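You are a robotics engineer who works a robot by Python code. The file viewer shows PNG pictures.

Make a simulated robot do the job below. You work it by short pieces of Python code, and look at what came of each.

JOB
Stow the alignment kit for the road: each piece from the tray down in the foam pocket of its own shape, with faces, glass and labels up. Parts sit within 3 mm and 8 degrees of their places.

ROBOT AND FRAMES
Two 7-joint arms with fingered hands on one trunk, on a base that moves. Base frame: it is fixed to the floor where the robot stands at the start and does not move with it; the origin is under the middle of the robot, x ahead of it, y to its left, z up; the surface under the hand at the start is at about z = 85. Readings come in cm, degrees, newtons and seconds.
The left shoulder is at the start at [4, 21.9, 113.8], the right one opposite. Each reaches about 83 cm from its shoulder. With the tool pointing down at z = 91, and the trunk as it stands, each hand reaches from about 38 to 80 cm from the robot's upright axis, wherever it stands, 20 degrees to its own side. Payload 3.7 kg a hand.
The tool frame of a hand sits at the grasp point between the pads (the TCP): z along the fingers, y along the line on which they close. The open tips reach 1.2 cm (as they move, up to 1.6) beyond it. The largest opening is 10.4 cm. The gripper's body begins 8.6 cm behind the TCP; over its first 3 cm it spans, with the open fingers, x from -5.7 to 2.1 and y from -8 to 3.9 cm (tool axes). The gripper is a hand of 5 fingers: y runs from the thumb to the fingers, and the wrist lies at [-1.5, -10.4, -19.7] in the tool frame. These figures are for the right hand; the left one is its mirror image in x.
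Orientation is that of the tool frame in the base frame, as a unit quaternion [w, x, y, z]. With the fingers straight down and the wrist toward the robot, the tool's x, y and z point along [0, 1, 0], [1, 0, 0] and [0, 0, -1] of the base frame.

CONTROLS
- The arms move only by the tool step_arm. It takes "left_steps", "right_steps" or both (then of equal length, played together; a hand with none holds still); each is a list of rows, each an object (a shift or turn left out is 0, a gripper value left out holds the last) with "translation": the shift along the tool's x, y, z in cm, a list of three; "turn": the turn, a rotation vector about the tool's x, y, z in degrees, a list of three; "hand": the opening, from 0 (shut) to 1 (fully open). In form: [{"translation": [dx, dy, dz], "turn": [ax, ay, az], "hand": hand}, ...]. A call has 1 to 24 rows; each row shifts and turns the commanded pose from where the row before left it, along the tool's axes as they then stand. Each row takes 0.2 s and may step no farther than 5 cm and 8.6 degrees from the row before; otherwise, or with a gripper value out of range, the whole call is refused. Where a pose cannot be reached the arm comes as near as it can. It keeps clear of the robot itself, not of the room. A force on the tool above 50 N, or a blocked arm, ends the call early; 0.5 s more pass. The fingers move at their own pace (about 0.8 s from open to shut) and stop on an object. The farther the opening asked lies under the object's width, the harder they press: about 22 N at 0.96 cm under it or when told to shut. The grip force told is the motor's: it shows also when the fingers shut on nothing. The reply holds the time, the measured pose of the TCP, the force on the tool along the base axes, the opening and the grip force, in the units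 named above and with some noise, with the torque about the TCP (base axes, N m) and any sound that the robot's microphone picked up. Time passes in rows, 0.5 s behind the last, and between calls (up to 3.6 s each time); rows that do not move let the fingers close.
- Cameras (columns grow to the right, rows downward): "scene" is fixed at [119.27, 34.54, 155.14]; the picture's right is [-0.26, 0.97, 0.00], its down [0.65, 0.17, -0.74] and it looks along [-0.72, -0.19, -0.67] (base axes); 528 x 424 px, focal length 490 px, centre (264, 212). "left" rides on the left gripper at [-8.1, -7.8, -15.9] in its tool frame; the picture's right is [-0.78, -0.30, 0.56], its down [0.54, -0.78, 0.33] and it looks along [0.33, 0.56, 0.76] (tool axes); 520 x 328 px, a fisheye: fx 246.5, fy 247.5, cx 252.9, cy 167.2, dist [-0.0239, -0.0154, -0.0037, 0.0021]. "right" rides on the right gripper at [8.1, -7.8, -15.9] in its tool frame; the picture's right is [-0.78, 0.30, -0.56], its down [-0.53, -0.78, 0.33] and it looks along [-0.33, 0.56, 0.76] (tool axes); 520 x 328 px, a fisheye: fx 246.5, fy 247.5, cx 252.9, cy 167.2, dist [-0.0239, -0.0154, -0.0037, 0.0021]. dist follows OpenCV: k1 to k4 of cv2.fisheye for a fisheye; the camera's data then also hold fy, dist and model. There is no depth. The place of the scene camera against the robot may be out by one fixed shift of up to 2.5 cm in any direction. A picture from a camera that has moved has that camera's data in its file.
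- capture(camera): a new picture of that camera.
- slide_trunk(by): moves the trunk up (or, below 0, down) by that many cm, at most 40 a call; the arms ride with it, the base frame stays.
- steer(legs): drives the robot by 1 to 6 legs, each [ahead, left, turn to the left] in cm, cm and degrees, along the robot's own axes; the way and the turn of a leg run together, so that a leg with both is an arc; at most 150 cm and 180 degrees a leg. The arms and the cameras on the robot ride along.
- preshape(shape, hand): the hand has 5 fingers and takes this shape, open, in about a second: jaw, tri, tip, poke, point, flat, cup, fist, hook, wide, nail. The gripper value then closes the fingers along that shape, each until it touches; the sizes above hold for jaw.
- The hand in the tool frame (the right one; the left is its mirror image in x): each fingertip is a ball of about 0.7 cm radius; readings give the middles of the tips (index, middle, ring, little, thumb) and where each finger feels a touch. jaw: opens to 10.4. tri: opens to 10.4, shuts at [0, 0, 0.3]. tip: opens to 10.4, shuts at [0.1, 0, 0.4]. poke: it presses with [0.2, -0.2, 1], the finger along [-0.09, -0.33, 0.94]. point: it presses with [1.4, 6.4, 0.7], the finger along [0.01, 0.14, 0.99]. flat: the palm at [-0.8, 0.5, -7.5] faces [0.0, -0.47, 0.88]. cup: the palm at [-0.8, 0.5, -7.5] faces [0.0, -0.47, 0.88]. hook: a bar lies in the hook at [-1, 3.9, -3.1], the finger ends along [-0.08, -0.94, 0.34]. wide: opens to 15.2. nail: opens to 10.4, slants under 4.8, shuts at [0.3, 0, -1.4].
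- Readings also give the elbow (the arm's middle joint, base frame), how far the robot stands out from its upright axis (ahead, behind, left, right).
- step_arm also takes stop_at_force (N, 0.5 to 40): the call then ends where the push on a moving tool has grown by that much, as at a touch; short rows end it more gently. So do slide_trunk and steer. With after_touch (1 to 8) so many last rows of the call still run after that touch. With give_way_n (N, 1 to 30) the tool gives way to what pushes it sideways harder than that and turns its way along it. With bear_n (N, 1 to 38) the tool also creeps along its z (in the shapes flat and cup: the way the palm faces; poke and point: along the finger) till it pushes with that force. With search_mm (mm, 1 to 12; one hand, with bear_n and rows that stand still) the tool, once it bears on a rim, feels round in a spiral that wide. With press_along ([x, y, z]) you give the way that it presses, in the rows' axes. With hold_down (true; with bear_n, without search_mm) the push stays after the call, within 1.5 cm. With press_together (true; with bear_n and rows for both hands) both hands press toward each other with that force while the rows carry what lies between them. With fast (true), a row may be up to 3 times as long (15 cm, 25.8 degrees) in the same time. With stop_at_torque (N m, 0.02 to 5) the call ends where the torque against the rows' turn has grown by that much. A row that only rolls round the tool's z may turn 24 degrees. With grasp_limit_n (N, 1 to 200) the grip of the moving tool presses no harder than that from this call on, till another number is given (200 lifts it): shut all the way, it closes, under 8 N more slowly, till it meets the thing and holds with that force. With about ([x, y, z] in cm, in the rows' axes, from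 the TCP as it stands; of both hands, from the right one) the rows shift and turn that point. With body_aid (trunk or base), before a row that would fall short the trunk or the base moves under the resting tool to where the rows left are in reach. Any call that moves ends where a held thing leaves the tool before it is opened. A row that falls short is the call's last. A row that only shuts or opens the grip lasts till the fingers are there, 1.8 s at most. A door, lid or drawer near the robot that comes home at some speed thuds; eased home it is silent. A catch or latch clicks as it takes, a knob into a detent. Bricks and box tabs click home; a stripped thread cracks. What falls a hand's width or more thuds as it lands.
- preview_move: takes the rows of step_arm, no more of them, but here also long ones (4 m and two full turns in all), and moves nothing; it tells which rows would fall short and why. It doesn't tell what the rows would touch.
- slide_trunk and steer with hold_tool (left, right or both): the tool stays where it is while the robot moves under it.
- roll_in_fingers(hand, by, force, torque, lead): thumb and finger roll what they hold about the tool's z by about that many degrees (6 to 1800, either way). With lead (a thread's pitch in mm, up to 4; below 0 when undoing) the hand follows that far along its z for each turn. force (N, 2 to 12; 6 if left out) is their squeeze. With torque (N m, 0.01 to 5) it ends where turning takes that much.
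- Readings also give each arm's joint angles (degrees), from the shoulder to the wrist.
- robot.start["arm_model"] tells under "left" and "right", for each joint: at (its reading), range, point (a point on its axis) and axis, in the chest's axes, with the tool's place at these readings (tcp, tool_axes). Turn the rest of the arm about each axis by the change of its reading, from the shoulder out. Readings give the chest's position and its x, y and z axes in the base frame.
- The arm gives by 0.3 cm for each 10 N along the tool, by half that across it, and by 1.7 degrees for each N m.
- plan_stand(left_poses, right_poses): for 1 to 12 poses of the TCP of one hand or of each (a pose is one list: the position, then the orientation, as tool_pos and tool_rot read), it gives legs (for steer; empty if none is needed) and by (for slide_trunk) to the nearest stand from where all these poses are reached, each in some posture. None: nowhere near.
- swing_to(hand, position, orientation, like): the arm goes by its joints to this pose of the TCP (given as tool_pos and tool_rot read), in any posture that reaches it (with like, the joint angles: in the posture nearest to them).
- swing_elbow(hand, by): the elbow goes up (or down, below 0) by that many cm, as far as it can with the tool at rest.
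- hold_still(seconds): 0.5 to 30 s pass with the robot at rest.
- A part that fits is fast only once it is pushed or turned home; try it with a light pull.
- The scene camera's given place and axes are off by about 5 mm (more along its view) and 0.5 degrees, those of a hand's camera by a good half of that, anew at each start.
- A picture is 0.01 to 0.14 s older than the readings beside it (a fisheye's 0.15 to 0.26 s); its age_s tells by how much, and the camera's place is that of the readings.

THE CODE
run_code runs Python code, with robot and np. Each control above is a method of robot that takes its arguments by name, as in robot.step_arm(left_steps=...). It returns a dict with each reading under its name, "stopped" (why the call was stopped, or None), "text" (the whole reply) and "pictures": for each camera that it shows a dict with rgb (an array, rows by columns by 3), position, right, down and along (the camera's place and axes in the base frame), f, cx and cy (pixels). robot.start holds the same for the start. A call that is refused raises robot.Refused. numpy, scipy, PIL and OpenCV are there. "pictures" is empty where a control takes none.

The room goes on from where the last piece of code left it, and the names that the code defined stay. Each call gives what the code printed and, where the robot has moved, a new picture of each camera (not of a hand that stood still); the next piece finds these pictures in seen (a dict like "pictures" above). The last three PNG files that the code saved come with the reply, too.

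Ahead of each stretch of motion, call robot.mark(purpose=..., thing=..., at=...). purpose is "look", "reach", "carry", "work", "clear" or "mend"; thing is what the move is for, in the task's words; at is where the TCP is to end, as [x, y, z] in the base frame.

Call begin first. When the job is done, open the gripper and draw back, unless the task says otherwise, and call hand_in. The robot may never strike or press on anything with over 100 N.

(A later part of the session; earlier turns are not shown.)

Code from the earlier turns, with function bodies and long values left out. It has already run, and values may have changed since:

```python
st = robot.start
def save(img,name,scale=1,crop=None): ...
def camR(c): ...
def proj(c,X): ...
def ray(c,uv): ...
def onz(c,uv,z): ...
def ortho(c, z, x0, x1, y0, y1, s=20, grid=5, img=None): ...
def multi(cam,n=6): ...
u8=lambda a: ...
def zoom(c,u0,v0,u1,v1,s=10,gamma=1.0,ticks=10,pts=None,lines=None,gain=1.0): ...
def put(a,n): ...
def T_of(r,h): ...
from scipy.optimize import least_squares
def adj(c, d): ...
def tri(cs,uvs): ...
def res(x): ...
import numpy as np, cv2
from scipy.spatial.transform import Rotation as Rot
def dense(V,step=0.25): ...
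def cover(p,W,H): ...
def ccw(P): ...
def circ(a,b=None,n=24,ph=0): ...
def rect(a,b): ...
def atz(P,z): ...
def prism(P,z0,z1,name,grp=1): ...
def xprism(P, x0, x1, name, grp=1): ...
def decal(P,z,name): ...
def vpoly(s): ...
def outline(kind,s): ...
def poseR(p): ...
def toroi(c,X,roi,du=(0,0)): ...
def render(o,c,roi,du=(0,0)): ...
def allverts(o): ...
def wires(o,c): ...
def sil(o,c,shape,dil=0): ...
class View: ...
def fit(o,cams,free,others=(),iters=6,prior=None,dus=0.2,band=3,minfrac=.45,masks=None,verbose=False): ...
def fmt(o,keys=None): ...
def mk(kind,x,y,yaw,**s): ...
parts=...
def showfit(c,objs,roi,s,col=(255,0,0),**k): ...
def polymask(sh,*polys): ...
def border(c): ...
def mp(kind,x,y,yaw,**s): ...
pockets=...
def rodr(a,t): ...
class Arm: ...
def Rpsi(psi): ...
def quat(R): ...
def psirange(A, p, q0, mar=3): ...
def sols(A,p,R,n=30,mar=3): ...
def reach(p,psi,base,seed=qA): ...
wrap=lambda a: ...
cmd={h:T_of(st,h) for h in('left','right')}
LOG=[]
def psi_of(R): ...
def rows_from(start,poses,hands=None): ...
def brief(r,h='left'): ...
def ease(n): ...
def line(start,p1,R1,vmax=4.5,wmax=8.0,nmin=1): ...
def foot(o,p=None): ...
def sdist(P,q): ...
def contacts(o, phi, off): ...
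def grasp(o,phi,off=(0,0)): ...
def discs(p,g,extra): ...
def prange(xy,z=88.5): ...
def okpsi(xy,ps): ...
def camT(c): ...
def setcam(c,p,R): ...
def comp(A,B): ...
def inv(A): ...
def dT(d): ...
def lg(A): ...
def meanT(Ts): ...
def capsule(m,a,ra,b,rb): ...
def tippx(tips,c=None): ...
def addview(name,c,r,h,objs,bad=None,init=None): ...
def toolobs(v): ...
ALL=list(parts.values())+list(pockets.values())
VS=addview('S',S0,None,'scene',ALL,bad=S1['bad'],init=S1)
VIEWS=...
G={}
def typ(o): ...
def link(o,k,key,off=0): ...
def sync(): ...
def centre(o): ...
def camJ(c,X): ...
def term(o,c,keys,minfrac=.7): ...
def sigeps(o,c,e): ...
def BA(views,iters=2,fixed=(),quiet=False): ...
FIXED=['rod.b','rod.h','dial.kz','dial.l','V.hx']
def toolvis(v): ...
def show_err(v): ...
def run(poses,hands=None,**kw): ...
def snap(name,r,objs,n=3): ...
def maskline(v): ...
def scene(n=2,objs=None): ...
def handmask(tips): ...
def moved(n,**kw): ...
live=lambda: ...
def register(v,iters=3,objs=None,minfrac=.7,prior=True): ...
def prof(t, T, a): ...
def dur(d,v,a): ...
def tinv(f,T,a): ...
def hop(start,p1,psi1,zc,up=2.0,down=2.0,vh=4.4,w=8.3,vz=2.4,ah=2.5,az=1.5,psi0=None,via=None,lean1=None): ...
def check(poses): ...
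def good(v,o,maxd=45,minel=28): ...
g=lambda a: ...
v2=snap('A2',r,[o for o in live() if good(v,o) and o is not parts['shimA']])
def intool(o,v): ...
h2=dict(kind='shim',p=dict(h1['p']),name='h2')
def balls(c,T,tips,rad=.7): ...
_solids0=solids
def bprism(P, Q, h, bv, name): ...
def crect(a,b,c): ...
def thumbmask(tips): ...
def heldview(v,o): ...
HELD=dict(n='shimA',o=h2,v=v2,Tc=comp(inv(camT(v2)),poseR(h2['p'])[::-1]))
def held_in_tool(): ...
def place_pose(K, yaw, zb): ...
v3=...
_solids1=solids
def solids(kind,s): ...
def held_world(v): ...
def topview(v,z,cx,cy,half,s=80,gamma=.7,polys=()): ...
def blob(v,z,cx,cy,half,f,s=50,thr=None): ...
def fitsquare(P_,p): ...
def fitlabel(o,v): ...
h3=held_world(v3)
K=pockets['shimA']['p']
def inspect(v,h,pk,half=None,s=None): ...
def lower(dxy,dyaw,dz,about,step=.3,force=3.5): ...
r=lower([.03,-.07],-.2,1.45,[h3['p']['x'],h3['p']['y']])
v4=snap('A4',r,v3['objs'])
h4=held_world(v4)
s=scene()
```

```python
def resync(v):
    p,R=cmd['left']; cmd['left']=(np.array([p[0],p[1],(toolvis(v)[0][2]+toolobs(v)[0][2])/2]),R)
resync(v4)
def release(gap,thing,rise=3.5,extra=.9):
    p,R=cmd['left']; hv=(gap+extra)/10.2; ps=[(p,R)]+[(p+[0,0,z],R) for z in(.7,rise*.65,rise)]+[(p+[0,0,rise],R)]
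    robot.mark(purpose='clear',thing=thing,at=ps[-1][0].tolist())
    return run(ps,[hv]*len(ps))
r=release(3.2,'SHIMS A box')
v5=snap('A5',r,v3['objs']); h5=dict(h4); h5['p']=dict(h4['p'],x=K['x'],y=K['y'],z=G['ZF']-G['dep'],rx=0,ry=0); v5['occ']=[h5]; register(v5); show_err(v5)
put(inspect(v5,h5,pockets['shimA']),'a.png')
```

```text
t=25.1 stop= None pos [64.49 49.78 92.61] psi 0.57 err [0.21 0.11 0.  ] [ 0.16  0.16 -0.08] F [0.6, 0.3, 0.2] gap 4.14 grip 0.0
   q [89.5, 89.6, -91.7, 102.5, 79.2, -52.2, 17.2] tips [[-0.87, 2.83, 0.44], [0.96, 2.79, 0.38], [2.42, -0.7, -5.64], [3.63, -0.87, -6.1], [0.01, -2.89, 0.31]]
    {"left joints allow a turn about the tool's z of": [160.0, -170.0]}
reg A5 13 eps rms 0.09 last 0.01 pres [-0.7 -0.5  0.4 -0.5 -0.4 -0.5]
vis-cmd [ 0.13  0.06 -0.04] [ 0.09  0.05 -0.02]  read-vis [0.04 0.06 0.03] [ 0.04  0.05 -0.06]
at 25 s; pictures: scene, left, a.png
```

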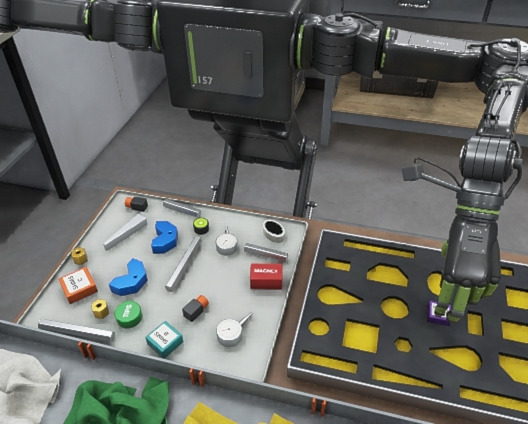

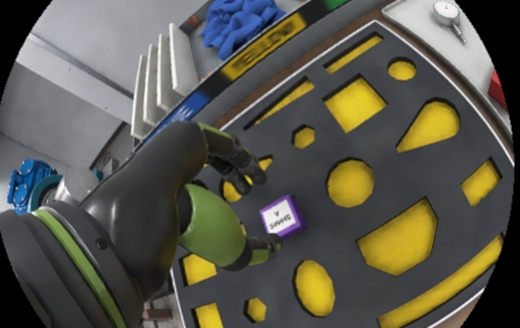

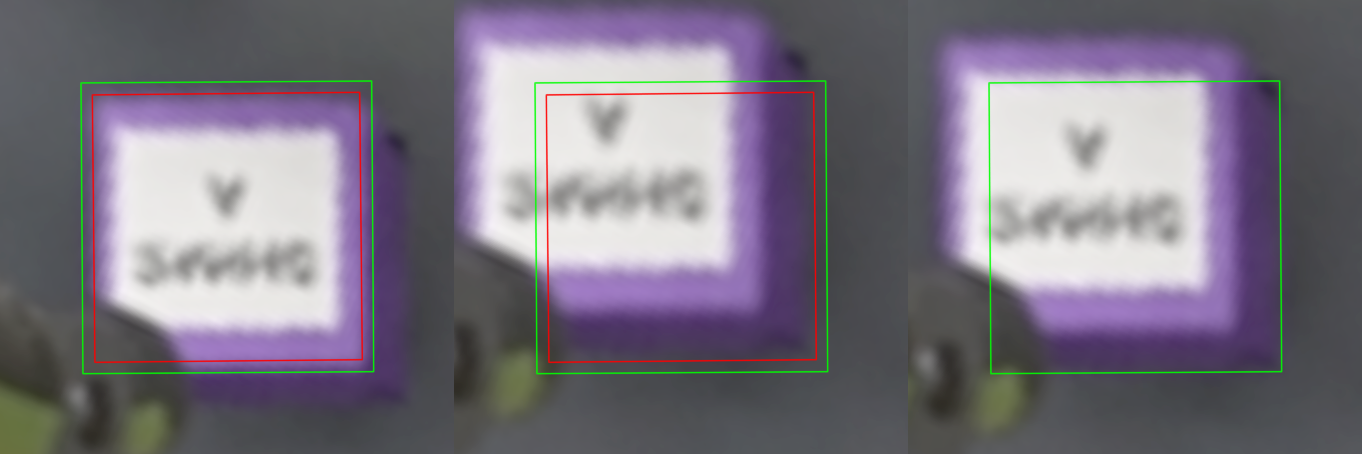

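```python
def solids(kind,s):
    if kind=='shim':
        b=s.get('bv',.1); return [bprism(crect(s['a'],s['a'],b),crect(s['a']-2*b,s['a']-2*b,b*.3),s['h'],b,'p')+decal(rect(s['l'],s.get('l2',s['l'])),s['h'],'lab')]
    return _solids0(kind,s)
for o in ALL:
    if o['kind']=='shim' and not o.get('pocket'):
        t=o['name'].rstrip('_'); o['p']['l2']=o['p']['l']; link(o,'l2',t+'.l2'); o['p']['bv']=.2 if t=='shimA' else .1
G['shimA.l']=2.46;G['shimA.l2']=2.78; sync()
placed={}
def settle(n,pk,yaw,x=None,y=None):
    o=parts.pop(n); K=pockets[pk]['p']; p=dict(o['p']); dep=G['dep']
    p.update(x=K['x'] if x is None else x,y=K['y'] if y is None else y,yaw=yaw,z=G['ZF'],h=p['h']-dep,rx=0,ry=0)
    if 'kz' in p: p['kz']-=dep
    q=dict(kind=o['kind'],p=p,name='in_'+n,shadow=False,pk=pk,link={}); link(q,'z','ZF'); link(q,'x',q['name']+'.x'); link(q,'y',q['name']+'.y')
    if o['kind'] not in('cyl','level'): link(q,'yaw',q['name']+'.yaw')
    q['full']=o; placed[n]=q; ALL.append(q); return q
def live():
    used={q['pk'] for q in placed.values()}
    return list(parts.values())+[o for k,o in pockets.items() if k not in used]+list(placed.values())
def look(name,r,skip=(),occ=(),n=3):
    v=snap(name,r,[],n); L_=[o for o in live() if not any(o is k for k in skip)]
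    v['objs']=[o for o in L_ if good(v,o) and not(o['kind']=='rod' and 'pk' in o)]; v['occ']=[o for o in L_ if not o.get('pocket') and not any(o is k for k in v['objs'])]+list(occ)
    return v
q=settle('shimA','shimA',.5)
v5['objs']=[o for o in live() if good(v5,o)]; v5['occ']=[]; VIEWS.append(v5)
_term=term
def term(o,c,keys,minfrac=.7): return _term(o,c,keys,.5 if o.get('pocket') else minfrac)
BA(VIEWS,2,FIXED,quiet=True)
for o in live(): print(o['name'],fmt(o))
```

```text
iter 0 max step nut1.yaw 0.341 cam step 0.03 eps rms 0.191
iter 1 max step shimB.yaw 0.179 cam step 0.026 eps rms 0.193
mountL [-0.1   0.25 -0.2  -0.07  0.06 -0.05] [ -7.99  -7.97 -16.09] sd [0.13 0.09 0.16 0.06 0.06 0.07]
{'ZT': (85.35, 0.21), 'ZF': (87.71, 0.21), 'dep': (0.77, 0.0), 'foamyaw': (0.38, 0.01)}
shimB x=79.63 y=7.25 z=85.35 yaw=-26.13 a=4.19 l=3.14 h=2.16 l2=3.44 bv=0.10
shimC x=73.21 y=-12.42 z=85.35 yaw=48.99 a=5.13 l=4.10 h=2.13 l2=3.89 bv=0.10
magnet x=62.98 y=19.90 z=85.35 yaw=103.92 a=5.74 b=3.68 h=2.86
tips x=76.61 y=-0.73 z=85.35 yaw=0.00 a=4.30 h=1.96
level x=53.06 y=3.59 z=85.35 yaw=0.00 a=3.15 l=2.74 h=1.90
mirror x=50.69 y=18.18 z=85.35 yaw=52.49 a=5.46 b=3.52 la=4.60 lb=2.90 h=1.91
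nut1 x=66.78 y=-15.88 z=85.35 yaw=35.09 a=2.38 l=0.87 h=2.11
nut2 x=76.83 y=-5.91 z=85.35 yaw=34.14 a=2.38 l=0.87 h=2.11
V1 x=57.82 y=-2.09 z=85.35 yaw=196.71 a=3.50 w=4.41 b=1.80 d=1.81 e=2.22 c=1.57 h=2.17 hx=0.01 hy=-1.00
V2 x=69.32 y=-3.73 z=85.35 yaw=169.26 a=3.50 w=4.41 b=1.80 d=1.81 e=2.22 c=1.57 h=2.17 hx=0.01 hy=-1.00
wedge x=58.57 y=-10.61 z=85.35 yaw=-21.25 a=9.89 b=2.40 c=0.71 h=1.80
rodS1 x=48.72 y=-2.36 z=85.35 yaw=80.26 a=8.53 b=1.72 h=1.50
rodS2 x=56.58 y=18.15 z=85.35 yaw=85.23 a=8.53 b=1.72 h=1.50
rodL1 x=63.06 y=3.95 z=85.35 yaw=-2.61 a=13.03 b=1.72 h=1.50
rodL2 x=81.40 y=-7.55 z=85.35 yaw=-86.73 a=13.03 b=1.72 h=1.50
clamp1 x=50.17 y=-12.24 z=85.35 yaw=-89.77 a=4.31 b=2.03 l=2.90 h=2.22 k=2.11 kz=1.10
clamp2 x=72.38 y=9.87 z=85.35 yaw=156.37 a=4.31 b=2.03 l=2.90 h=2.22 k=2.11 kz=1.10
dial1 x=56.63 y=10.26 z=85.35 yaw=-165.72 a=4.04 l=5.40 h=2.03 kz=1.00
dial2 x=75.67 y=17.05 z=85.35 yaw=151.06 a=4.04 l=5.40 h=2.03 kz=1.00
pk_rodL_n x=51.57 y=38.82 z=87.71 yaw=90.38 dep=0.77 a=13.10 b=2.01
pk_rodS_n x=51.44 y=58.38 z=87.71 yaw=90.38 dep=0.77 a=8.68 b=2.01
pk_rodS_f x=77.49 y=33.69 z=87.71 yaw=90.38 dep=0.77 a=8.68 b=2.01
pk_rodL_f x=77.07 y=59.62 z=87.71 yaw=90.38 dep=0.77 a=13.10 b=2.01
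pk_clamp_n x=57.46 y=31.91 z=87.71 yaw=90.38 dep=0.77 a=4.54 b=2.39
pk_clamp_f x=64.46 y=55.62 z=87.71 yaw=0.38 dep=0.77 a=4.54 b=2.39
pk_V_n x=57.38 y=41.01 z=87.71 yaw=-89.62 dep=0.77 a=3.59 w=4.61 e=2.36 c=1.65
pk_V_f x=71.15 y=62.45 z=87.71 yaw=90.38 dep=0.77 a=3.59 w=4.61 e=2.36 c=1.65
pk_mirror x=57.33 y=49.69 z=87.71 yaw=0.38 dep=0.77 a=5.70 b=3.70
pk_nut_n x=57.27 y=56.28 z=87.71 yaw=30.38 dep=0.77 a=2.58
pk_nut_f x=71.52 y=44.51 z=87.71 yaw=30.38 dep=0.77 a=2.58
pk_shimB x=57.27 y=63.22 z=87.71 yaw=0.38 dep=0.77 a=4.47
pk_shimC x=71.56 y=37.93 z=87.71 yaw=0.38 dep=0.77 a=5.39
pk_magnet x=64.42 y=62.66 z=87.71 yaw=90.38 dep=0.77 a=5.93 b=4.02
pk_tips x=64.55 y=42.73 z=87.71 yaw=0.00 dep=0.77 a=4.67
pk_level x=71.62 y=31.07 z=87.71 yaw=0.00 dep=0.77 a=3.43
pk_dial_n x=64.62 y=31.79 z=87.71 yaw=90.38 dep=0.77 a=4.47 l=5.63 t=0.68
pk_dial_f x=71.45 y=54.09 z=87.71 yaw=-89.62 dep=0.77 a=4.47 l=5.63 t=0.68
pk_wedge x=77.41 y=45.42 z=87.71 yaw=90.38 dep=0.77 a=10.18 b=2.62 c=0.65
in_shimA x=64.49 y=49.77 z=87.71 yaw=0.30 a=3.27 l=2.46 h=1.41 l2=2.78 bv=0.20 rx=0.00 ry=0.00
at 25 s; pictures: none, as the robot has not moved
```

```python
for k in('V_f','rodL_f'):
    o=pockets[k]; fit(o,[VS],['x','y'],dus=.1,minfrac=.4); G[o['name']+'.x']=o['p']['x']; G[o['name']+'.y']=o['p']['y']; print(k,fmt(o))
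OFF=np.array([.1,.05,0.])   # seen minus commanded
CUR={}
def go(ps,hands=None,**kw):
    if len(ps)<=24: return run(ps,hands,**kw)
    k=len(ps)//2; run(ps[:k],None if hands is None else hands[:k],**kw); return run(ps[k:],None if hands is None else hands[k:],**kw)
def reach_for(n,phi,thing,off=(0,0),hb=1.5,extra=1.3,zc=94,psi=None,up=0.,down=2.8,via=None,lean=None,shift=(0,0),dry=False):
    o=parts[n]; g=grasp(o,phi,off); c,dp=discs(o['p'],g,extra); ps_=wrap(o['p']['yaw']+phi) if psi is None else psi
    cl=sorted((round(min(sdist(foot(q),d)-rr for d,rr in dp),1),m) for m,q in parts.items() if m!=n)[:2]
    tg=np.r_[c+np.array(shift),G['ZT']+hb+.36]; P_=hop(cmd['left'],tg-OFF,ps_,zc,up=up,down=down,psi0=CUR.get('psi'),via=via,lean1=lean); P_+=P_[-1:]*2
    print(n,'w %.2f'%g['w'],'psi %.1f'%ps_,np.round(tg,2),'clear',cl,'rows',len(P_))
    if not check(P_) or dry: return
    robot.mark(purpose='reach',thing=thing,at=tg.tolist())
    r=go(P_,[min(1,(g['w']+extra)/10.2)]*len(P_)); CUR.update(n=n,thing=thing,g=g,psi=ps_,tg=tg,hb=hb)
    v=look(n+'0',r,skip=[o],occ=[o]); register(v); show_err(v); CUR['v0']=v
    h=dict(kind=o['kind'],p=dict(o['p']),name='held'); fit(h,[heldview(v,h)],['x','y']+([] if o['kind'] in('cyl','level') else ['yaw']),dus=.02,minfrac=.3); CUR['h0']=h
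    print('map',fmt(o,('x','y','yaw')),'| seen',fmt(h,('x','y','yaw')),intool(h,v))
    put(zoom(v,170,110,370,310,5,gamma=.75,lines=wires(h,v)+balls(v,toolvis(v),v['tips'],.65)),'a.png')
    return r
r=reach_for('magnet',270,'magnet block',hb=1.95)
```

```text
V_f x=71.40 y=62.38 z=87.71 yaw=90.38 dep=0.77 a=3.59 w=4.61 e=2.36 c=1.65
rodL_f x=77.31 y=59.47 z=87.71 yaw=90.38 dep=0.77 a=13.10 b=2.01
magnet w 3.68 psi 13.9 [62.98 19.9  87.66] clear [(1.1, 'rodS2'), (3.3, 'dial2')] rows 14
t=28.9 stop= None pos [62.92 20.04 87.61] psi 14.13 err [ 0.04  0.19 -0.05] [0.39 0.13 0.21] F [-0.7, -0.1, -0.4] gap 4.94 grip 0.0
   q [83.7, 50.0, -96.3, 127.3, 43.0, -86.3, 95.4] tips [[-0.87, 3.19, 0.38], [0.88, 3.34, 0.44], [2.51, -0.7, -5.53], [3.78, -0.9, -6.14], [0.01, -3.26, 0.21]]
    {'left_mean force': [-0.08, 0.16, -0.28], 'right_mean force': [0.25, 0.08, 0.1], "left joints allow a turn about the tool's z of": [250.0, -80.0]}
reg magnet0 8 eps rms 0.20 last 0.017 pres [-0.7 -0.6 -0.3  0.6  0.1  0.6]
vis-cmd [ 0.03  0.07 -0.02] [0.28 0.22 0.1 ]  read-vis [ 0.03  0.07 -0.03] [-0.01 -0.06  0.06]
map x=62.98 y=19.90 yaw=103.92 | seen x=62.94 y=19.99 yaw=104.06 (array([0.04, 0.05, 2.29]), array([ 0.06,  0.05, -0.57]), np.float64(90.0))
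at 29 s; pictures: scene, left, a.png
```

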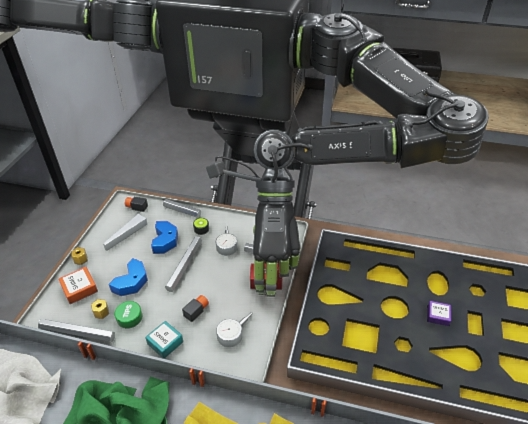

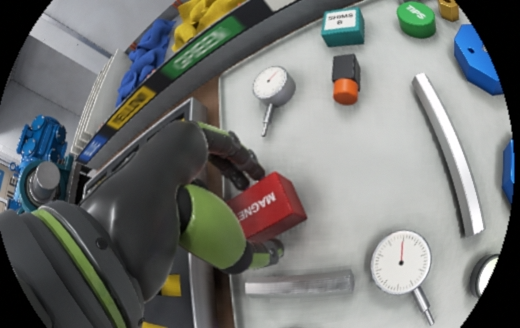

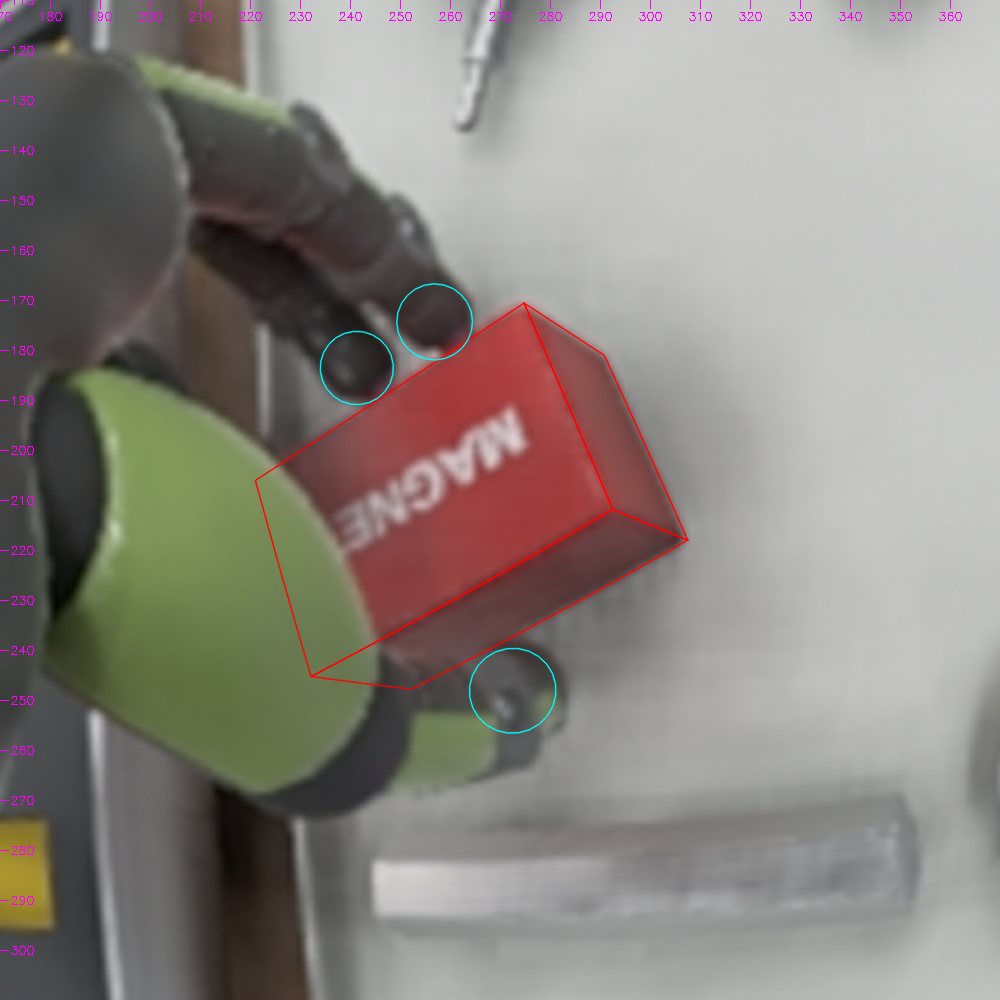

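```python
def freeof(o): return ['x','y']+([] if o['kind'] in('cyl','level') else ['yaw'])
def grip(force=14,under=1.2):
    n=CUR['n']; o=parts[n]; w=CUR['g']['w']
    r=run([cmd['left']],[max(0,(w-under)/10.2)],grasp_limit_n=force)
    v=look(n+'1',r,skip=[o],occ=[o]); register(v); CUR['v1']=v; CUR['gap']=r['left_finger_gap']
    h=dict(kind=o['kind'],p=dict(CUR['h0']['p']),name='held')
    for i in range(2): fit(h,[heldview(v,h)],freeof(o),dus=.02,minfrac=.3,iters=4)
    print('gripped',fmt(h,('x','y','yaw')),intool(h,v)); HELD.update(n=n,o=h,v=v,Tc=comp(inv(camT(v)),poseR(h['p'])[::-1]))
    put(zoom(v,190,130,350,290,5,gamma=.7,lines=wires(h,v)),'b.png')
    ok=r['left_gripper_force']>force*.6 and abs(r['left_finger_gap']-w)<.6
    if not ok: print('GRIP?',r['text'])
    return ok
def carry(pk,yaw,hover=.7,zc=94,psi=None,via=None,up=3.3,down=2.0,**kw):
    K=pockets[pk]['p']; tg,a=place_pose(K,yaw,G['ZF']+hover); a=a if psi is None else psi+wrap(a-psi)
    P_=hop(cmd['left'],tg-OFF,a,zc,up=up,down=down,psi0=CUR['psi'],via=via,**kw); P_+=P_[-1:]*2; print('carry to',np.round(tg,2),'psi %.1f'%a,'rows',len(P_))
    if not check(P_): return
    robot.mark(purpose='carry',thing=CUR['thing'],at=(tg-[0,0,hover+.5]).tolist())
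    r=go(P_); CUR.update(pk=pk,yaw=yaw,psi=a); return measure(r,'2')
def measure(r,tag):
    n=CUR['n']; pk=pockets[CUR['pk']]; K=pk['p']; v=look(n+tag,r,skip=[parts[n],pk]); h=held_world(v); v['occ'].append(h); register(v); show_err(v)
    h=held_world(v); a=dict(h['p']); h['shadow']=False
    for i in range(2): fit(h,[heldview(v,h)],freeof(h),dus=.02,minfrac=.3,iters=4)
    p=h['p']; f=lambda p:'dx %.2f dy %.2f dyaw %.1f'%(K['x']-p['x'],K['y']-p['y'],wrap(CUR['yaw']-p['yaw']))
    print('to go (as gripped):',f(a),'| (as seen now):',f(p),'| above foam %.2f'%(p['z']-G['ZF']))
    CUR.update(v2=v,h2=h,a2=a); put(inspect(v,h,pk),'c.png')
    put(zoom(v,150,90,410,328,4,gamma=.7,lines=wires(h,v)+[(w,(0,255,0)) for o in v['objs']+[pk] for w in wires(o,v)]),'a.png'); return r
if grip(20): r=carry('magnet',G['foamyaw']+90)
```

```text
t=30.0 stop= None pos [62.94 20.02 87.65] psi 14.13 err [ 0.06  0.17 -0.01] [0.23 0.11 0.21] F [0.8, 0.1, 0.4] gap 3.35 grip 20.2
   q [83.7, 50.0, -96.3, 127.3, 43.0, -86.4, 95.4] tips [[-0.93, 2.34, 0.38], [0.96, 2.4, 0.27], [2.44, -0.65, -6.1], [3.61, -0.78, -6.64], [0.03, -2.28, 0.3]]
    {'left_mean force': [-0.24, 0.24, 0.0], 'left_touch': [[-0.94, 2.04, 0.43], [0.83, 1.99, 0.27], None, None, [-0.03, -1.8, 0.26]], 'right_mean force': [-0.02, 0.18, -0.21], "left joints allow a turn about the tool's z of": [250.0, -80.0]}
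reg magnet1 9 eps rms 0.22 last 0.02 pres [-0.5 -0.9  0.5  0.6  1.   0.6]
gripped x=63.14 y=20.04 yaw=105.19 (array([0.04, 0.28, 2.24]), array([ 0.06,  0.28, -0.62]), np.float64(91.2))
carry to [64.13 62.62 90.65] psi -0.8 rows 18
t=34.6 stop= None pos [64.22 62.53 90.71] psi -0.81 err [ 0.19 -0.04  0.06] [-0.08  0.08 -0.03] F [0.4, 0.3, -4.7] gap 3.27 grip 17.9
   q [81.4, 88.0, -87.0, 74.8, 102.5, -49.0, -18.9] tips [[-0.77, 2.48, 0.4], [0.88, 2.38, 0.42], [2.48, -0.43, -6.54], [3.75, -0.58, -7.03], [0.11, -2.28, 0.29]]
    {'left_mean force': [-0.16, -0.03, -4.26], 'left_touch': [[-0.84, 2.02, 0.39], [0.94, 1.99, 0.41], None, None, [0.14, -1.78, 0.26]], 'right_mean force': [-0.05, 0.17, -0.24], "left joints allow a turn about the tool's z of": [50.0, -160.0]}
reg magnet2 13 eps rms 0.25 last 0.125 pres [1.6 0.3 1.1 1.3 1.9 0.1]
vis-cmd [ 0.21  0.18 -0.04] [ 0.08  0.07 -0.13]  read-vis [-0.04 -0.18  0.15] [-0.13 -0.02  0.05]
to go (as gripped): dx -0.11 dy -0.14 dyaw 0.1 | (as seen now): dx -0.07 dy -0.11 dyaw 2.7 | above foam 0.66
at 35 s; pictures: scene, left, b.png, c.png, a.png
```

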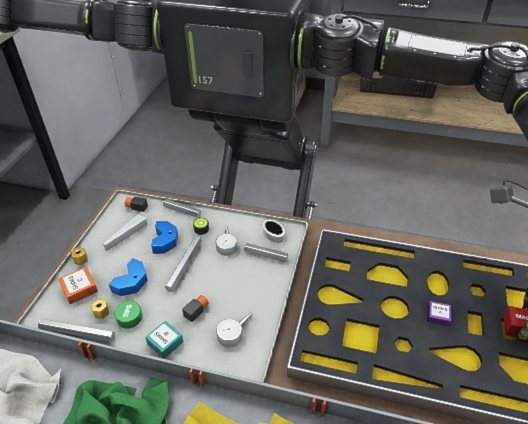

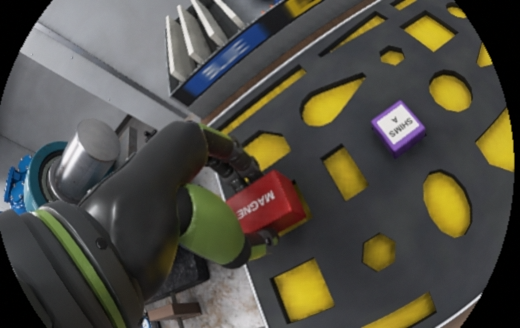

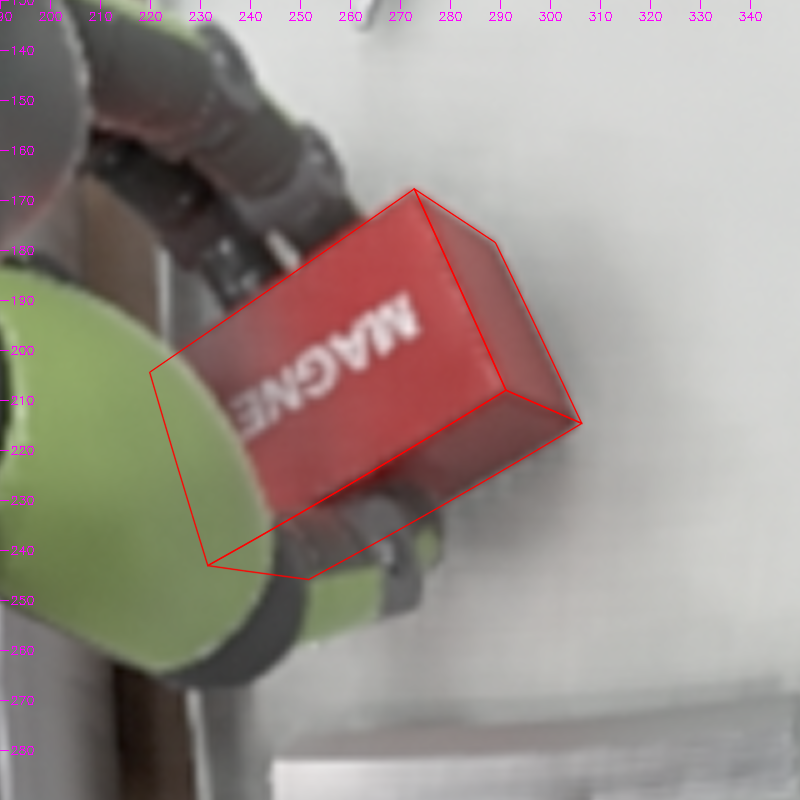

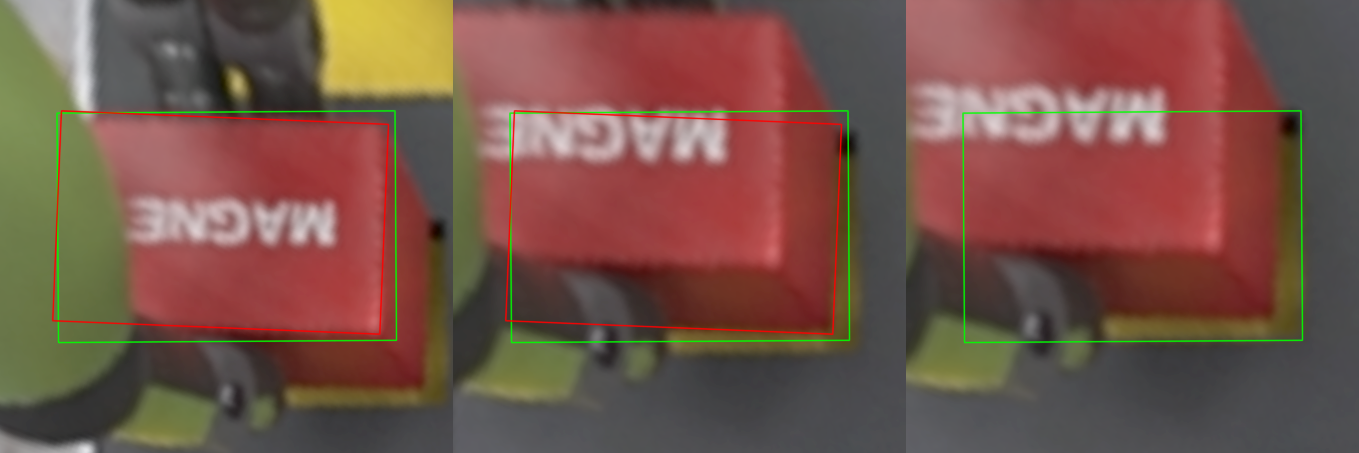

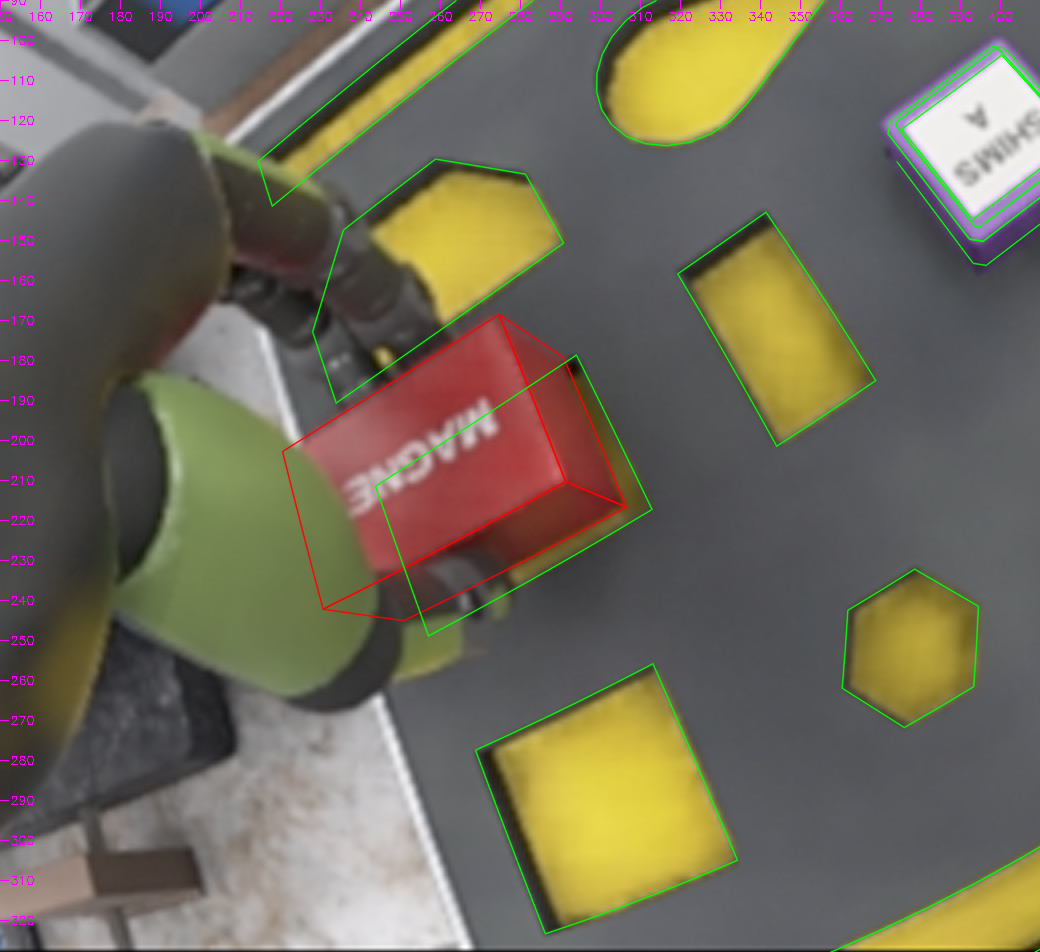

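```python
def remeasure(ba=False):
    v=CUR['v2']; pk=pockets[CUR['pk']]; K=pk['p']; register(v,3)
    if ba:
        VIEWS.append(v); BA(VIEWS,1,FIXED,quiet=True)
    h=held_world(v); a=dict(h['p']); h['shadow']=False
    for i in range(2): fit(h,[heldview(v,h)],freeof(h),dus=.02,minfrac=.3,iters=4)
    p=h['p']; f=lambda p:'dx %.2f dy %.2f dyaw %.1f'%(K['x']-p['x'],K['y']-p['y'],wrap(CUR['yaw']-p['yaw']))
    print('to go (as gripped):',f(a),'| (as seen now):',f(p),'| above foam %.2f'%(p['z']-G['ZF'])); CUR.update(h2=h,a2=a); put(inspect(v,h,pk),'c.png')
VIEWS.append(CUR['v1']); remeasure(True); print(fmt(pockets['magnet']))
v=CUR['v2']; h=CUR['h2']; K=pockets['magnet']['p']
put(topview(v,h['p']['z']+h['p']['h'],K['x'],K['y'],3.6,150,polys=[(foot(pockets['magnet']),(0,255,0))]),'a.png')
```

```text
reg magnet2 13 eps rms 0.13 last 0.018 pres [ 2.6  0.7  2.4 -0.6  1.   1. ]
iter 0 max step dial1.yaw 0.195 cam step 0.119 eps rms 0.191
mountL [-0.1   0.26 -0.19 -0.1   0.01 -0.06] [ -7.98  -7.97 -16.09] sd [0.13 0.09 0.16 0.06 0.05 0.06]
{'ZT': (85.42, 0.21), 'ZF': (87.78, 0.21), 'dep': (0.78, 0.0), 'foamyaw': (0.37, 0.01)}
to go (as gripped): dx -0.15 dy -0.18 dyaw 0.1 | (as seen now): dx -0.11 dy -0.15 dyaw 2.7 | above foam 0.58
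x=64.36 y=62.60 z=87.78 yaw=90.37 dep=0.78 a=5.94 b=4.02
at 35 s; pictures: c.png, a.png
```

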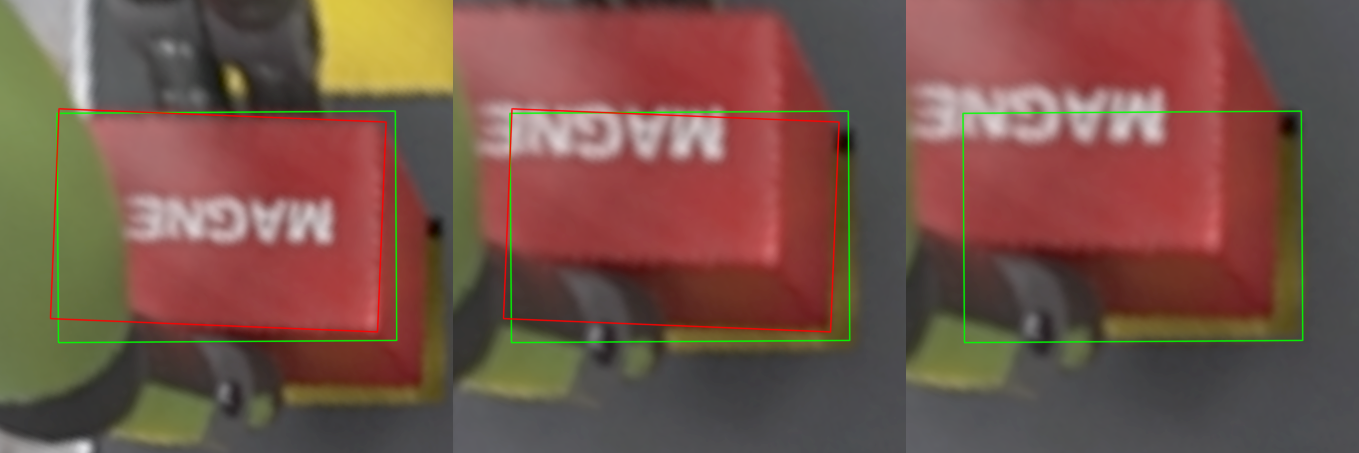

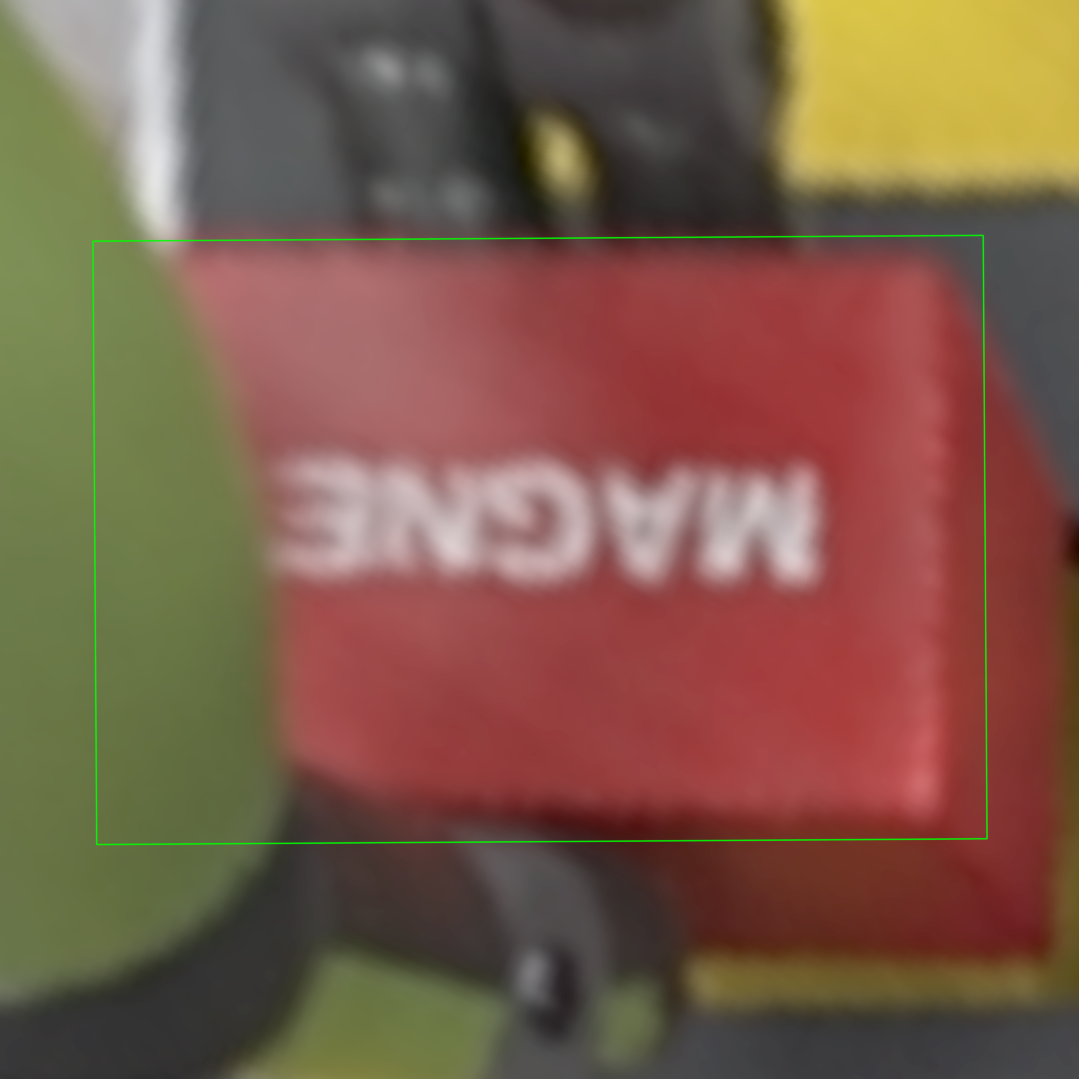

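```python
from scipy.ndimage import map_coordinates
def topoutline(o):
    p=o['p']; k=o['kind']
    if k=='V': return ccw(vpoly(p))
    if k=='dial': return circ(p['a']/2-.05,n=32)
    if k=='clamp': return rect(p['l'],p['b'])+[(p['l']-p['a'])/2,0]
    if k=='rod': return rect(p['a'],p['b']/2)
    if k=='shim': return rect(p['l'],p['l2'])
    if k=='level': return circ(p['l']/2,n=32)
    if k=='mirror': return circ(p['la']/2,p['lb']/2,n=32)
    return outline(k,p)
def edgefit(o,v,rng_=.22,iters=3,mask=True):
    p=dict(o['p']); P_=ccw(topoutline(o)); pts=[];ns=[]
    for a,b in zip(P_,np.roll(P_,-1,0)):
        L=np.linalg.norm(b-a); e=(b-a)/L; m=.18 if len(P_)<12 else 0
        for u in (np.arange(m,L-m+1e-6,.1) if L>2*m+.05 and m else [L*.25,L*.75]): pts.append(a+e*u); ns.append([e[1],-e[0]])
    pts=np.array(pts); ns=np.array(ns); im=cv2.GaussianBlur(np.float32(v['rgb']),(0,0),.5); tm=cv2.erode(thumbmask(v['tips']).astype(np.uint8),np.ones((3,3),np.uint8)) if mask else np.zeros(im.shape[:2]); ds=0
    for it in range(iters):
        R,t=poseR(p); ss=np.linspace(-rng_,rng_,23)+ds
        X=np.concatenate([pts[:,None]+ns[:,None]*ss[None,:,None],np.full((len(pts),len(ss),1),p['h'])],2)@R.T+t; uv=proj(v,X)
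        I=np.stack([map_coordinates(im[...,c],[uv[...,1],uv[...,0]],order=3,mode='nearest') for c in range(3)],-1)
        g=np.linalg.norm(I[:,2:]-I[:,:-2],axis=2); j=g.argmax(1); ok=(j>0)&(j<g.shape[1]-1)&(map_coordinates(tm,[uv[:,11,1],uv[:,11,0]],order=0)==0)
        jj=np.clip(j,1,g.shape[1]-2); i=np.arange(len(j)); a_,b_,c_=g[i,jj-1],g[i,jj],g[i,jj+1]; d=ss[jj+1]+(ss[1]-ss[0])*.5*(a_-c_)/np.minimum(a_-2*b_+c_,-1e-6)
        w=np.sqrt(np.clip(b_/np.percentile(b_,70),0,1))*ok; nw=ns@R[:2,:2].T; pw=pts@R[:2,:2].T
        J=np.c_[nw,np.radians(pw[:,0]*nw[:,1]-pw[:,1]*nw[:,0]),np.ones(len(d))]
        x=least_squares(lambda x:np.r_[w*(J@x-d),x[2]*.004,x[3]*.6],np.zeros(4),loss='cauchy',f_scale=.025).x
        p['x']+=x[0];p['y']+=x[1];p['yaw']+=x[2]; ds=x[3]; rng_=max(rng_*.75,.13)
    e=np.abs(J@x-d)[ok]; return p,'n %d med %.3f grow %.2f'%(ok.sum(),np.median(e),ds)
def togo(p): K=pockets[CUR['pk']]['p']; return 'dx %.2f dy %.2f dyaw %.1f'%(K['x']-p['x'],K['y']-p['y'],wrap(CUR['yaw']-p['yaw']))
p,info=edgefit(CUR['h2'],CUR['v2']); print('edges:',togo(p),info)
def insert(dx,dy,dyaw,depth=.62,step=.3,force=3.5):
    p=CUR['h2']['p']; dz=p['z']-G['ZF']+depth; z0=cmd['left'][0][2]
    robot.mark(purpose='carry',thing=CUR['thing'],at=(cmd['left'][0]+OFF+[dx,dy,-dz]).tolist())
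    r=lower([dx,dy],dyaw,dz,[p['x']-OFF[0],p['y']-OFF[1]],step,force); CUR['psi']+=dyaw
    n=CUR['n']; pk=pockets[CUR['pk']]; v=look(n+'3',r,skip=[parts[n],pk]); v['occ'].append(held_world(v)); register(v,4); show_err(v)
    if r['stopped']: resync(v)
    h=held_world(v); dep=G['ZF']-h['p']['z']; pe,info=edgefit(h,v); print('depth in pocket %.2f'%dep,'| edges:',togo(pe),info); CUR.update(v3=v,h3=h,dep=dep,r3=r,pe=pe)
    h['p'].update(x=pe['x'],y=pe['y'],yaw=pe['yaw']); put(inspect(v,h,pk),'c.png'); return r
def letgo(extra=.9,rise=3.5):
    n=CUR['n']; r=release(max(CUR['gap']+.15,CUR['g']['w']-.1),CUR['thing'],rise,extra); q=settle(n,CUR['pk'],CUR['yaw']); return verify(r,q)
def verify(r,q):
    v=look(q['name']+'4',r,skip=[q],occ=[q]); register(v,4); pe,info=edgefit(q,v); print('after release:',togo(pe),info); CUR['v4']=v
    for k in q['link']:
        if k!='z': G[q['link'][k][0]]=pe[k]
    sync(); put(inspect(v,q,pockets[q['pk']]),'b.png'); return r
r=insert(-.06,-.12,1.2,depth=.72)
```

```text
edges: dx -0.09 dy -0.17 dyaw 1.6 n 114 med 0.014 grow 0.00
t=36.2 stop= stopped in row 5 (left hand): the force on the tool changed by as much as was asked; the commanded pose now lies on the row's line, as far along as the tool got pos [64.03 62.5  89.9 ] psi 0.32 err [0.05 0.05 0.55] [-0.24  0.08 -0.1 ] F [0.8, 0.8, -2.5] gap 3.31 grip 17.8
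   q [80.3, 88.2, -87.4, 75.5, 101.9, -47.2, -17.2] tips [[-0.77, 2.44, 0.29], [0.88, 2.38, 0.42], [2.48, -0.43, -6.54], [3.75, -0.58, -7.03], [0.11, -2.28, 0.29]]
    {'left_touch': [[-0.82, 1.98, 0.27], [0.89, 1.97, 0.45], None, None, [0.11, -1.89, 0.32]], "left joints allow a turn about the tool's z of": [60.0, -160.0], 'stopped in row 5 (left hand)': "the force on the tool changed by as much as was asked; the commanded pose now lies on the row's line, as far along as the tool got"}
t: 36.2
left_tool_pos: [64.03, 62.5, 89.9]
left_tool_rot: [0.001, 0.705, 0.709, -0.002]
left_wrist_force: [0.8, 0.8, -2.5]
left_moment: [-0.01, -0.05, 0.04]
left_finger_gap: 3.31
left_gripper_force: 17.8
left_shape: tri
left_fingertips: [[-0.77, 2.44, 0.29], [0.88, 2.38, 0.42], [2.48, -0.43, -6.54], [3.75, -0.58, -7.03], [0.11, -2.28, 0.29]]
left_touch: [[-0.82, 1.98, 0.27], [0.89, 1.97, 0.45], -, -, [0.11, -1.89, 0.32]]
left_joint angles: [80.3, 88.2, -87.4, 75.5, 101.9, -47.2, -17.2]
left_elbow: [25.72, 55.57, 112.97]
right_tool_pos: [62.45, -43.07, 111.96]
right_tool_rot: [0.0, 0.707, 0.707, 0.0]
right_wrist_force: [-0.6, 0.0, 0.2]
right_moment: [0.0, 0.0, 0.02]
right_finger_gap: 10.37
right_gripper_force: 0.0
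right_shape: jaw
right_fingertips: [[0.52, 5.88, 0.25], [-1.13, 5.84, 0.38], [-2.8, 5.95, 0.1], [-4.34, 5.72, -1.86], [0.0, -5.95, 0.19]]
right_joint angles: [112.0, 83.3, -79.1, 100.1, -92.4, 86.2, -163.3]
right_elbow: [27.87, -51.08, 116.05]
left joints allow a turn about the tool's z of: [60.0, -160.0]
trunk travel left (down, up): [-37.4, 9.8]
robot x, y, heading: [18.71, 2.2, -0.1]
stands out: [51.5, 36.1, 66.8, 59.0]
chest position: [18.79, 2.05, 113.59]
chest axes: [[1.0, 0.0, -0.0009], [0.0, 1.0, -0.001], [0.0009, 0.001, 1.0]]
stopped in row 5 (left hand): the force on the tool changed by as much as was asked; the commanded pose now lies on the row's line, as far along as the tool got
reg magnet3 13 eps rms 0.13 last 0.008 pres [ 0.1  1.4 -0.5 -1.2  1.3  1.2]
vis-cmd [0.16 0.07 0.54] [-0.11  0.02 -0.28]  read-vis [-0.12 -0.01 -0.04] [-0.12  0.12  0.12]
depth in pocket 0.13 | edges: dx 0.02 dy -0.08 dyaw -0.7 n 114 med 0.021 grow 0.02
at 36 s; pictures: scene, left, c.png
```

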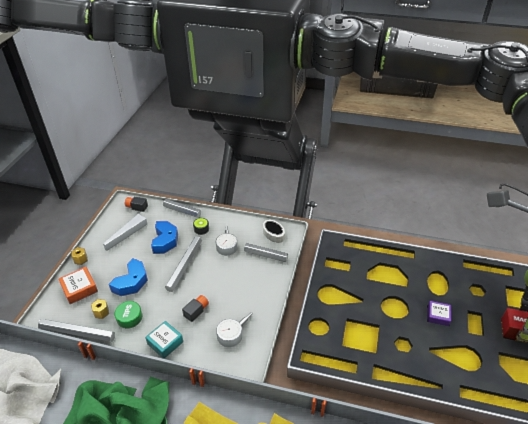

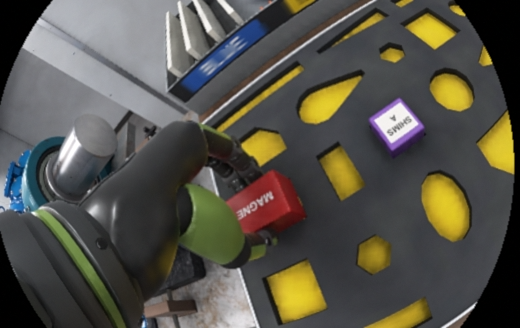

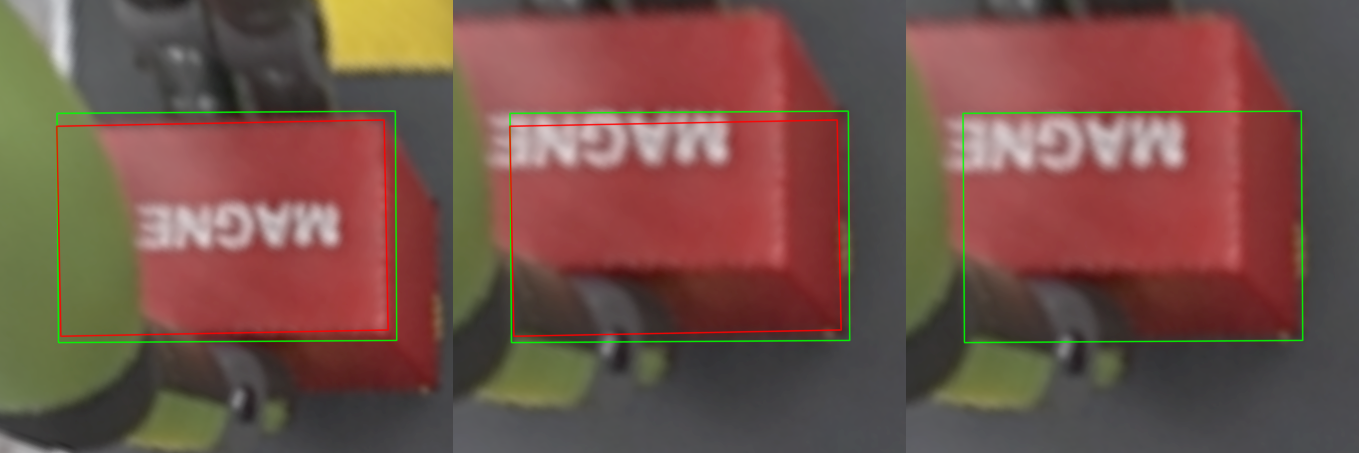

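```python
def nudge(dx,dy,dyaw,depth=.68,lift=0.):
    p=CUR['h3']['p']; dz=depth-CUR['dep']; p0,R0_=cmd['left']; Rz=Rot.from_euler('z',dyaw,degrees=True).as_matrix(); ab=np.r_[p['x']-OFF[0],p['y']-OFF[1],p0[2]]
    p1=ab+Rz@(p0-ab)+[dx,dy,0]; R1_=Rz@R0_; n=int(np.ceil((dz+lift)/.2))
    ps=[(p1+[0,0,lift],R1_)]+[(p1+[0,0,z],R1_) for z in np.linspace(lift,-dz,n+1)[1:]]; ps+=ps[-1:]
    robot.mark(purpose='carry',thing=CUR['thing'],at=(ps[-1][0]+OFF).tolist())
    r=run(ps,stop_at_force=4); CUR['psi']+=dyaw; return after(r)
def after(r):
    n=CUR['n']; pk=pockets[CUR['pk']]; v=look(n+'3',r,skip=[parts[n],pk]); v['occ'].append(held_world(v)); register(v,4); show_err(v)
    if r['stopped']: resync(v)
    h=held_world(v); dep=G['ZF']-h['p']['z']; pe,info=edgefit(h,v); print('depth in pocket %.2f'%dep,'| edges:',togo(pe),info); CUR.update(v3=v,h3=h,dep=dep,r3=r,pe=pe)
    h['p'].update(x=pe['x'],y=pe['y'],yaw=pe['yaw']); put(inspect(v,h,pk),'c.png'); return r
def run(poses,hands=None,**kw):
    rows=rows_from(cmd['left'],poses,hands)
    r=robot.step_arm(left_steps=rows,**kw); LOG.append(r); cmd['left']=poses[-1]
    p,R=T_of(r,'left'); pc,Rc=cmd['left']
    print('t=%.1f'%r['t'],'STOP '+r['stopped'][:70] if r['stopped'] else '','pos',np.round(p,2),'psi %.1f'%psi_of(R),'err',np.round(p-pc,2),'F',r.get('left_mean force',r['left_wrist_force']),'M',r['left_moment'],'gap',r['left_finger_gap'],'grip',r['left_gripper_force'],'q',np.round(r['left_joint angles']).astype(int).tolist())
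    if 'left_touch' in r: print('    tips',[r['left_fingertips'][i] for i in(0,1,4)],'touch',r['left_touch'])
    ex={k:v for k,v in r.items() if k not in st and not any(w in k for w in('mean force','_touch','joints allow','stopped in'))}
    if ex: print('   ',ex)
    return r
r=nudge(0,.13,-.3)
```

```text
t=37.6  pos [64.05 62.51 89.17] psi 0.2 err [ 0.07 -0.07 -0.15] F [0.9, -0.1, -4.6] M [-0.01, 0.03, 0.01] gap 3.31 grip 18.2 q [80, 88, -88, 75, 102, -46, -18]
    tips [[-0.77, 2.44, 0.29], [0.88, 2.38, 0.42], [0.11, -2.28, 0.29]] touch [[-0.74, 2.01, 0.24], [0.91, 2.05, 0.37], None, None, [0.13, -1.86, 0.3]]
reg magnet3 13 eps rms 0.12 last 0.018 pres [-0.4  1.2 -0.6 -1.4  0.7  0.2]
vis-cmd [ 0.15 -0.05 -0.05] [-0.08  0.03 -0.  ]  read-vis [-0.1   0.03 -0.04] [-0.06  0.14  0.04]
depth in pocket 0.75 | edges: dx 0.04 dy -0.03 dyaw -0.5 n 111 med 0.015 grow 0.01
at 38 s; pictures: scene, left, c.png
```

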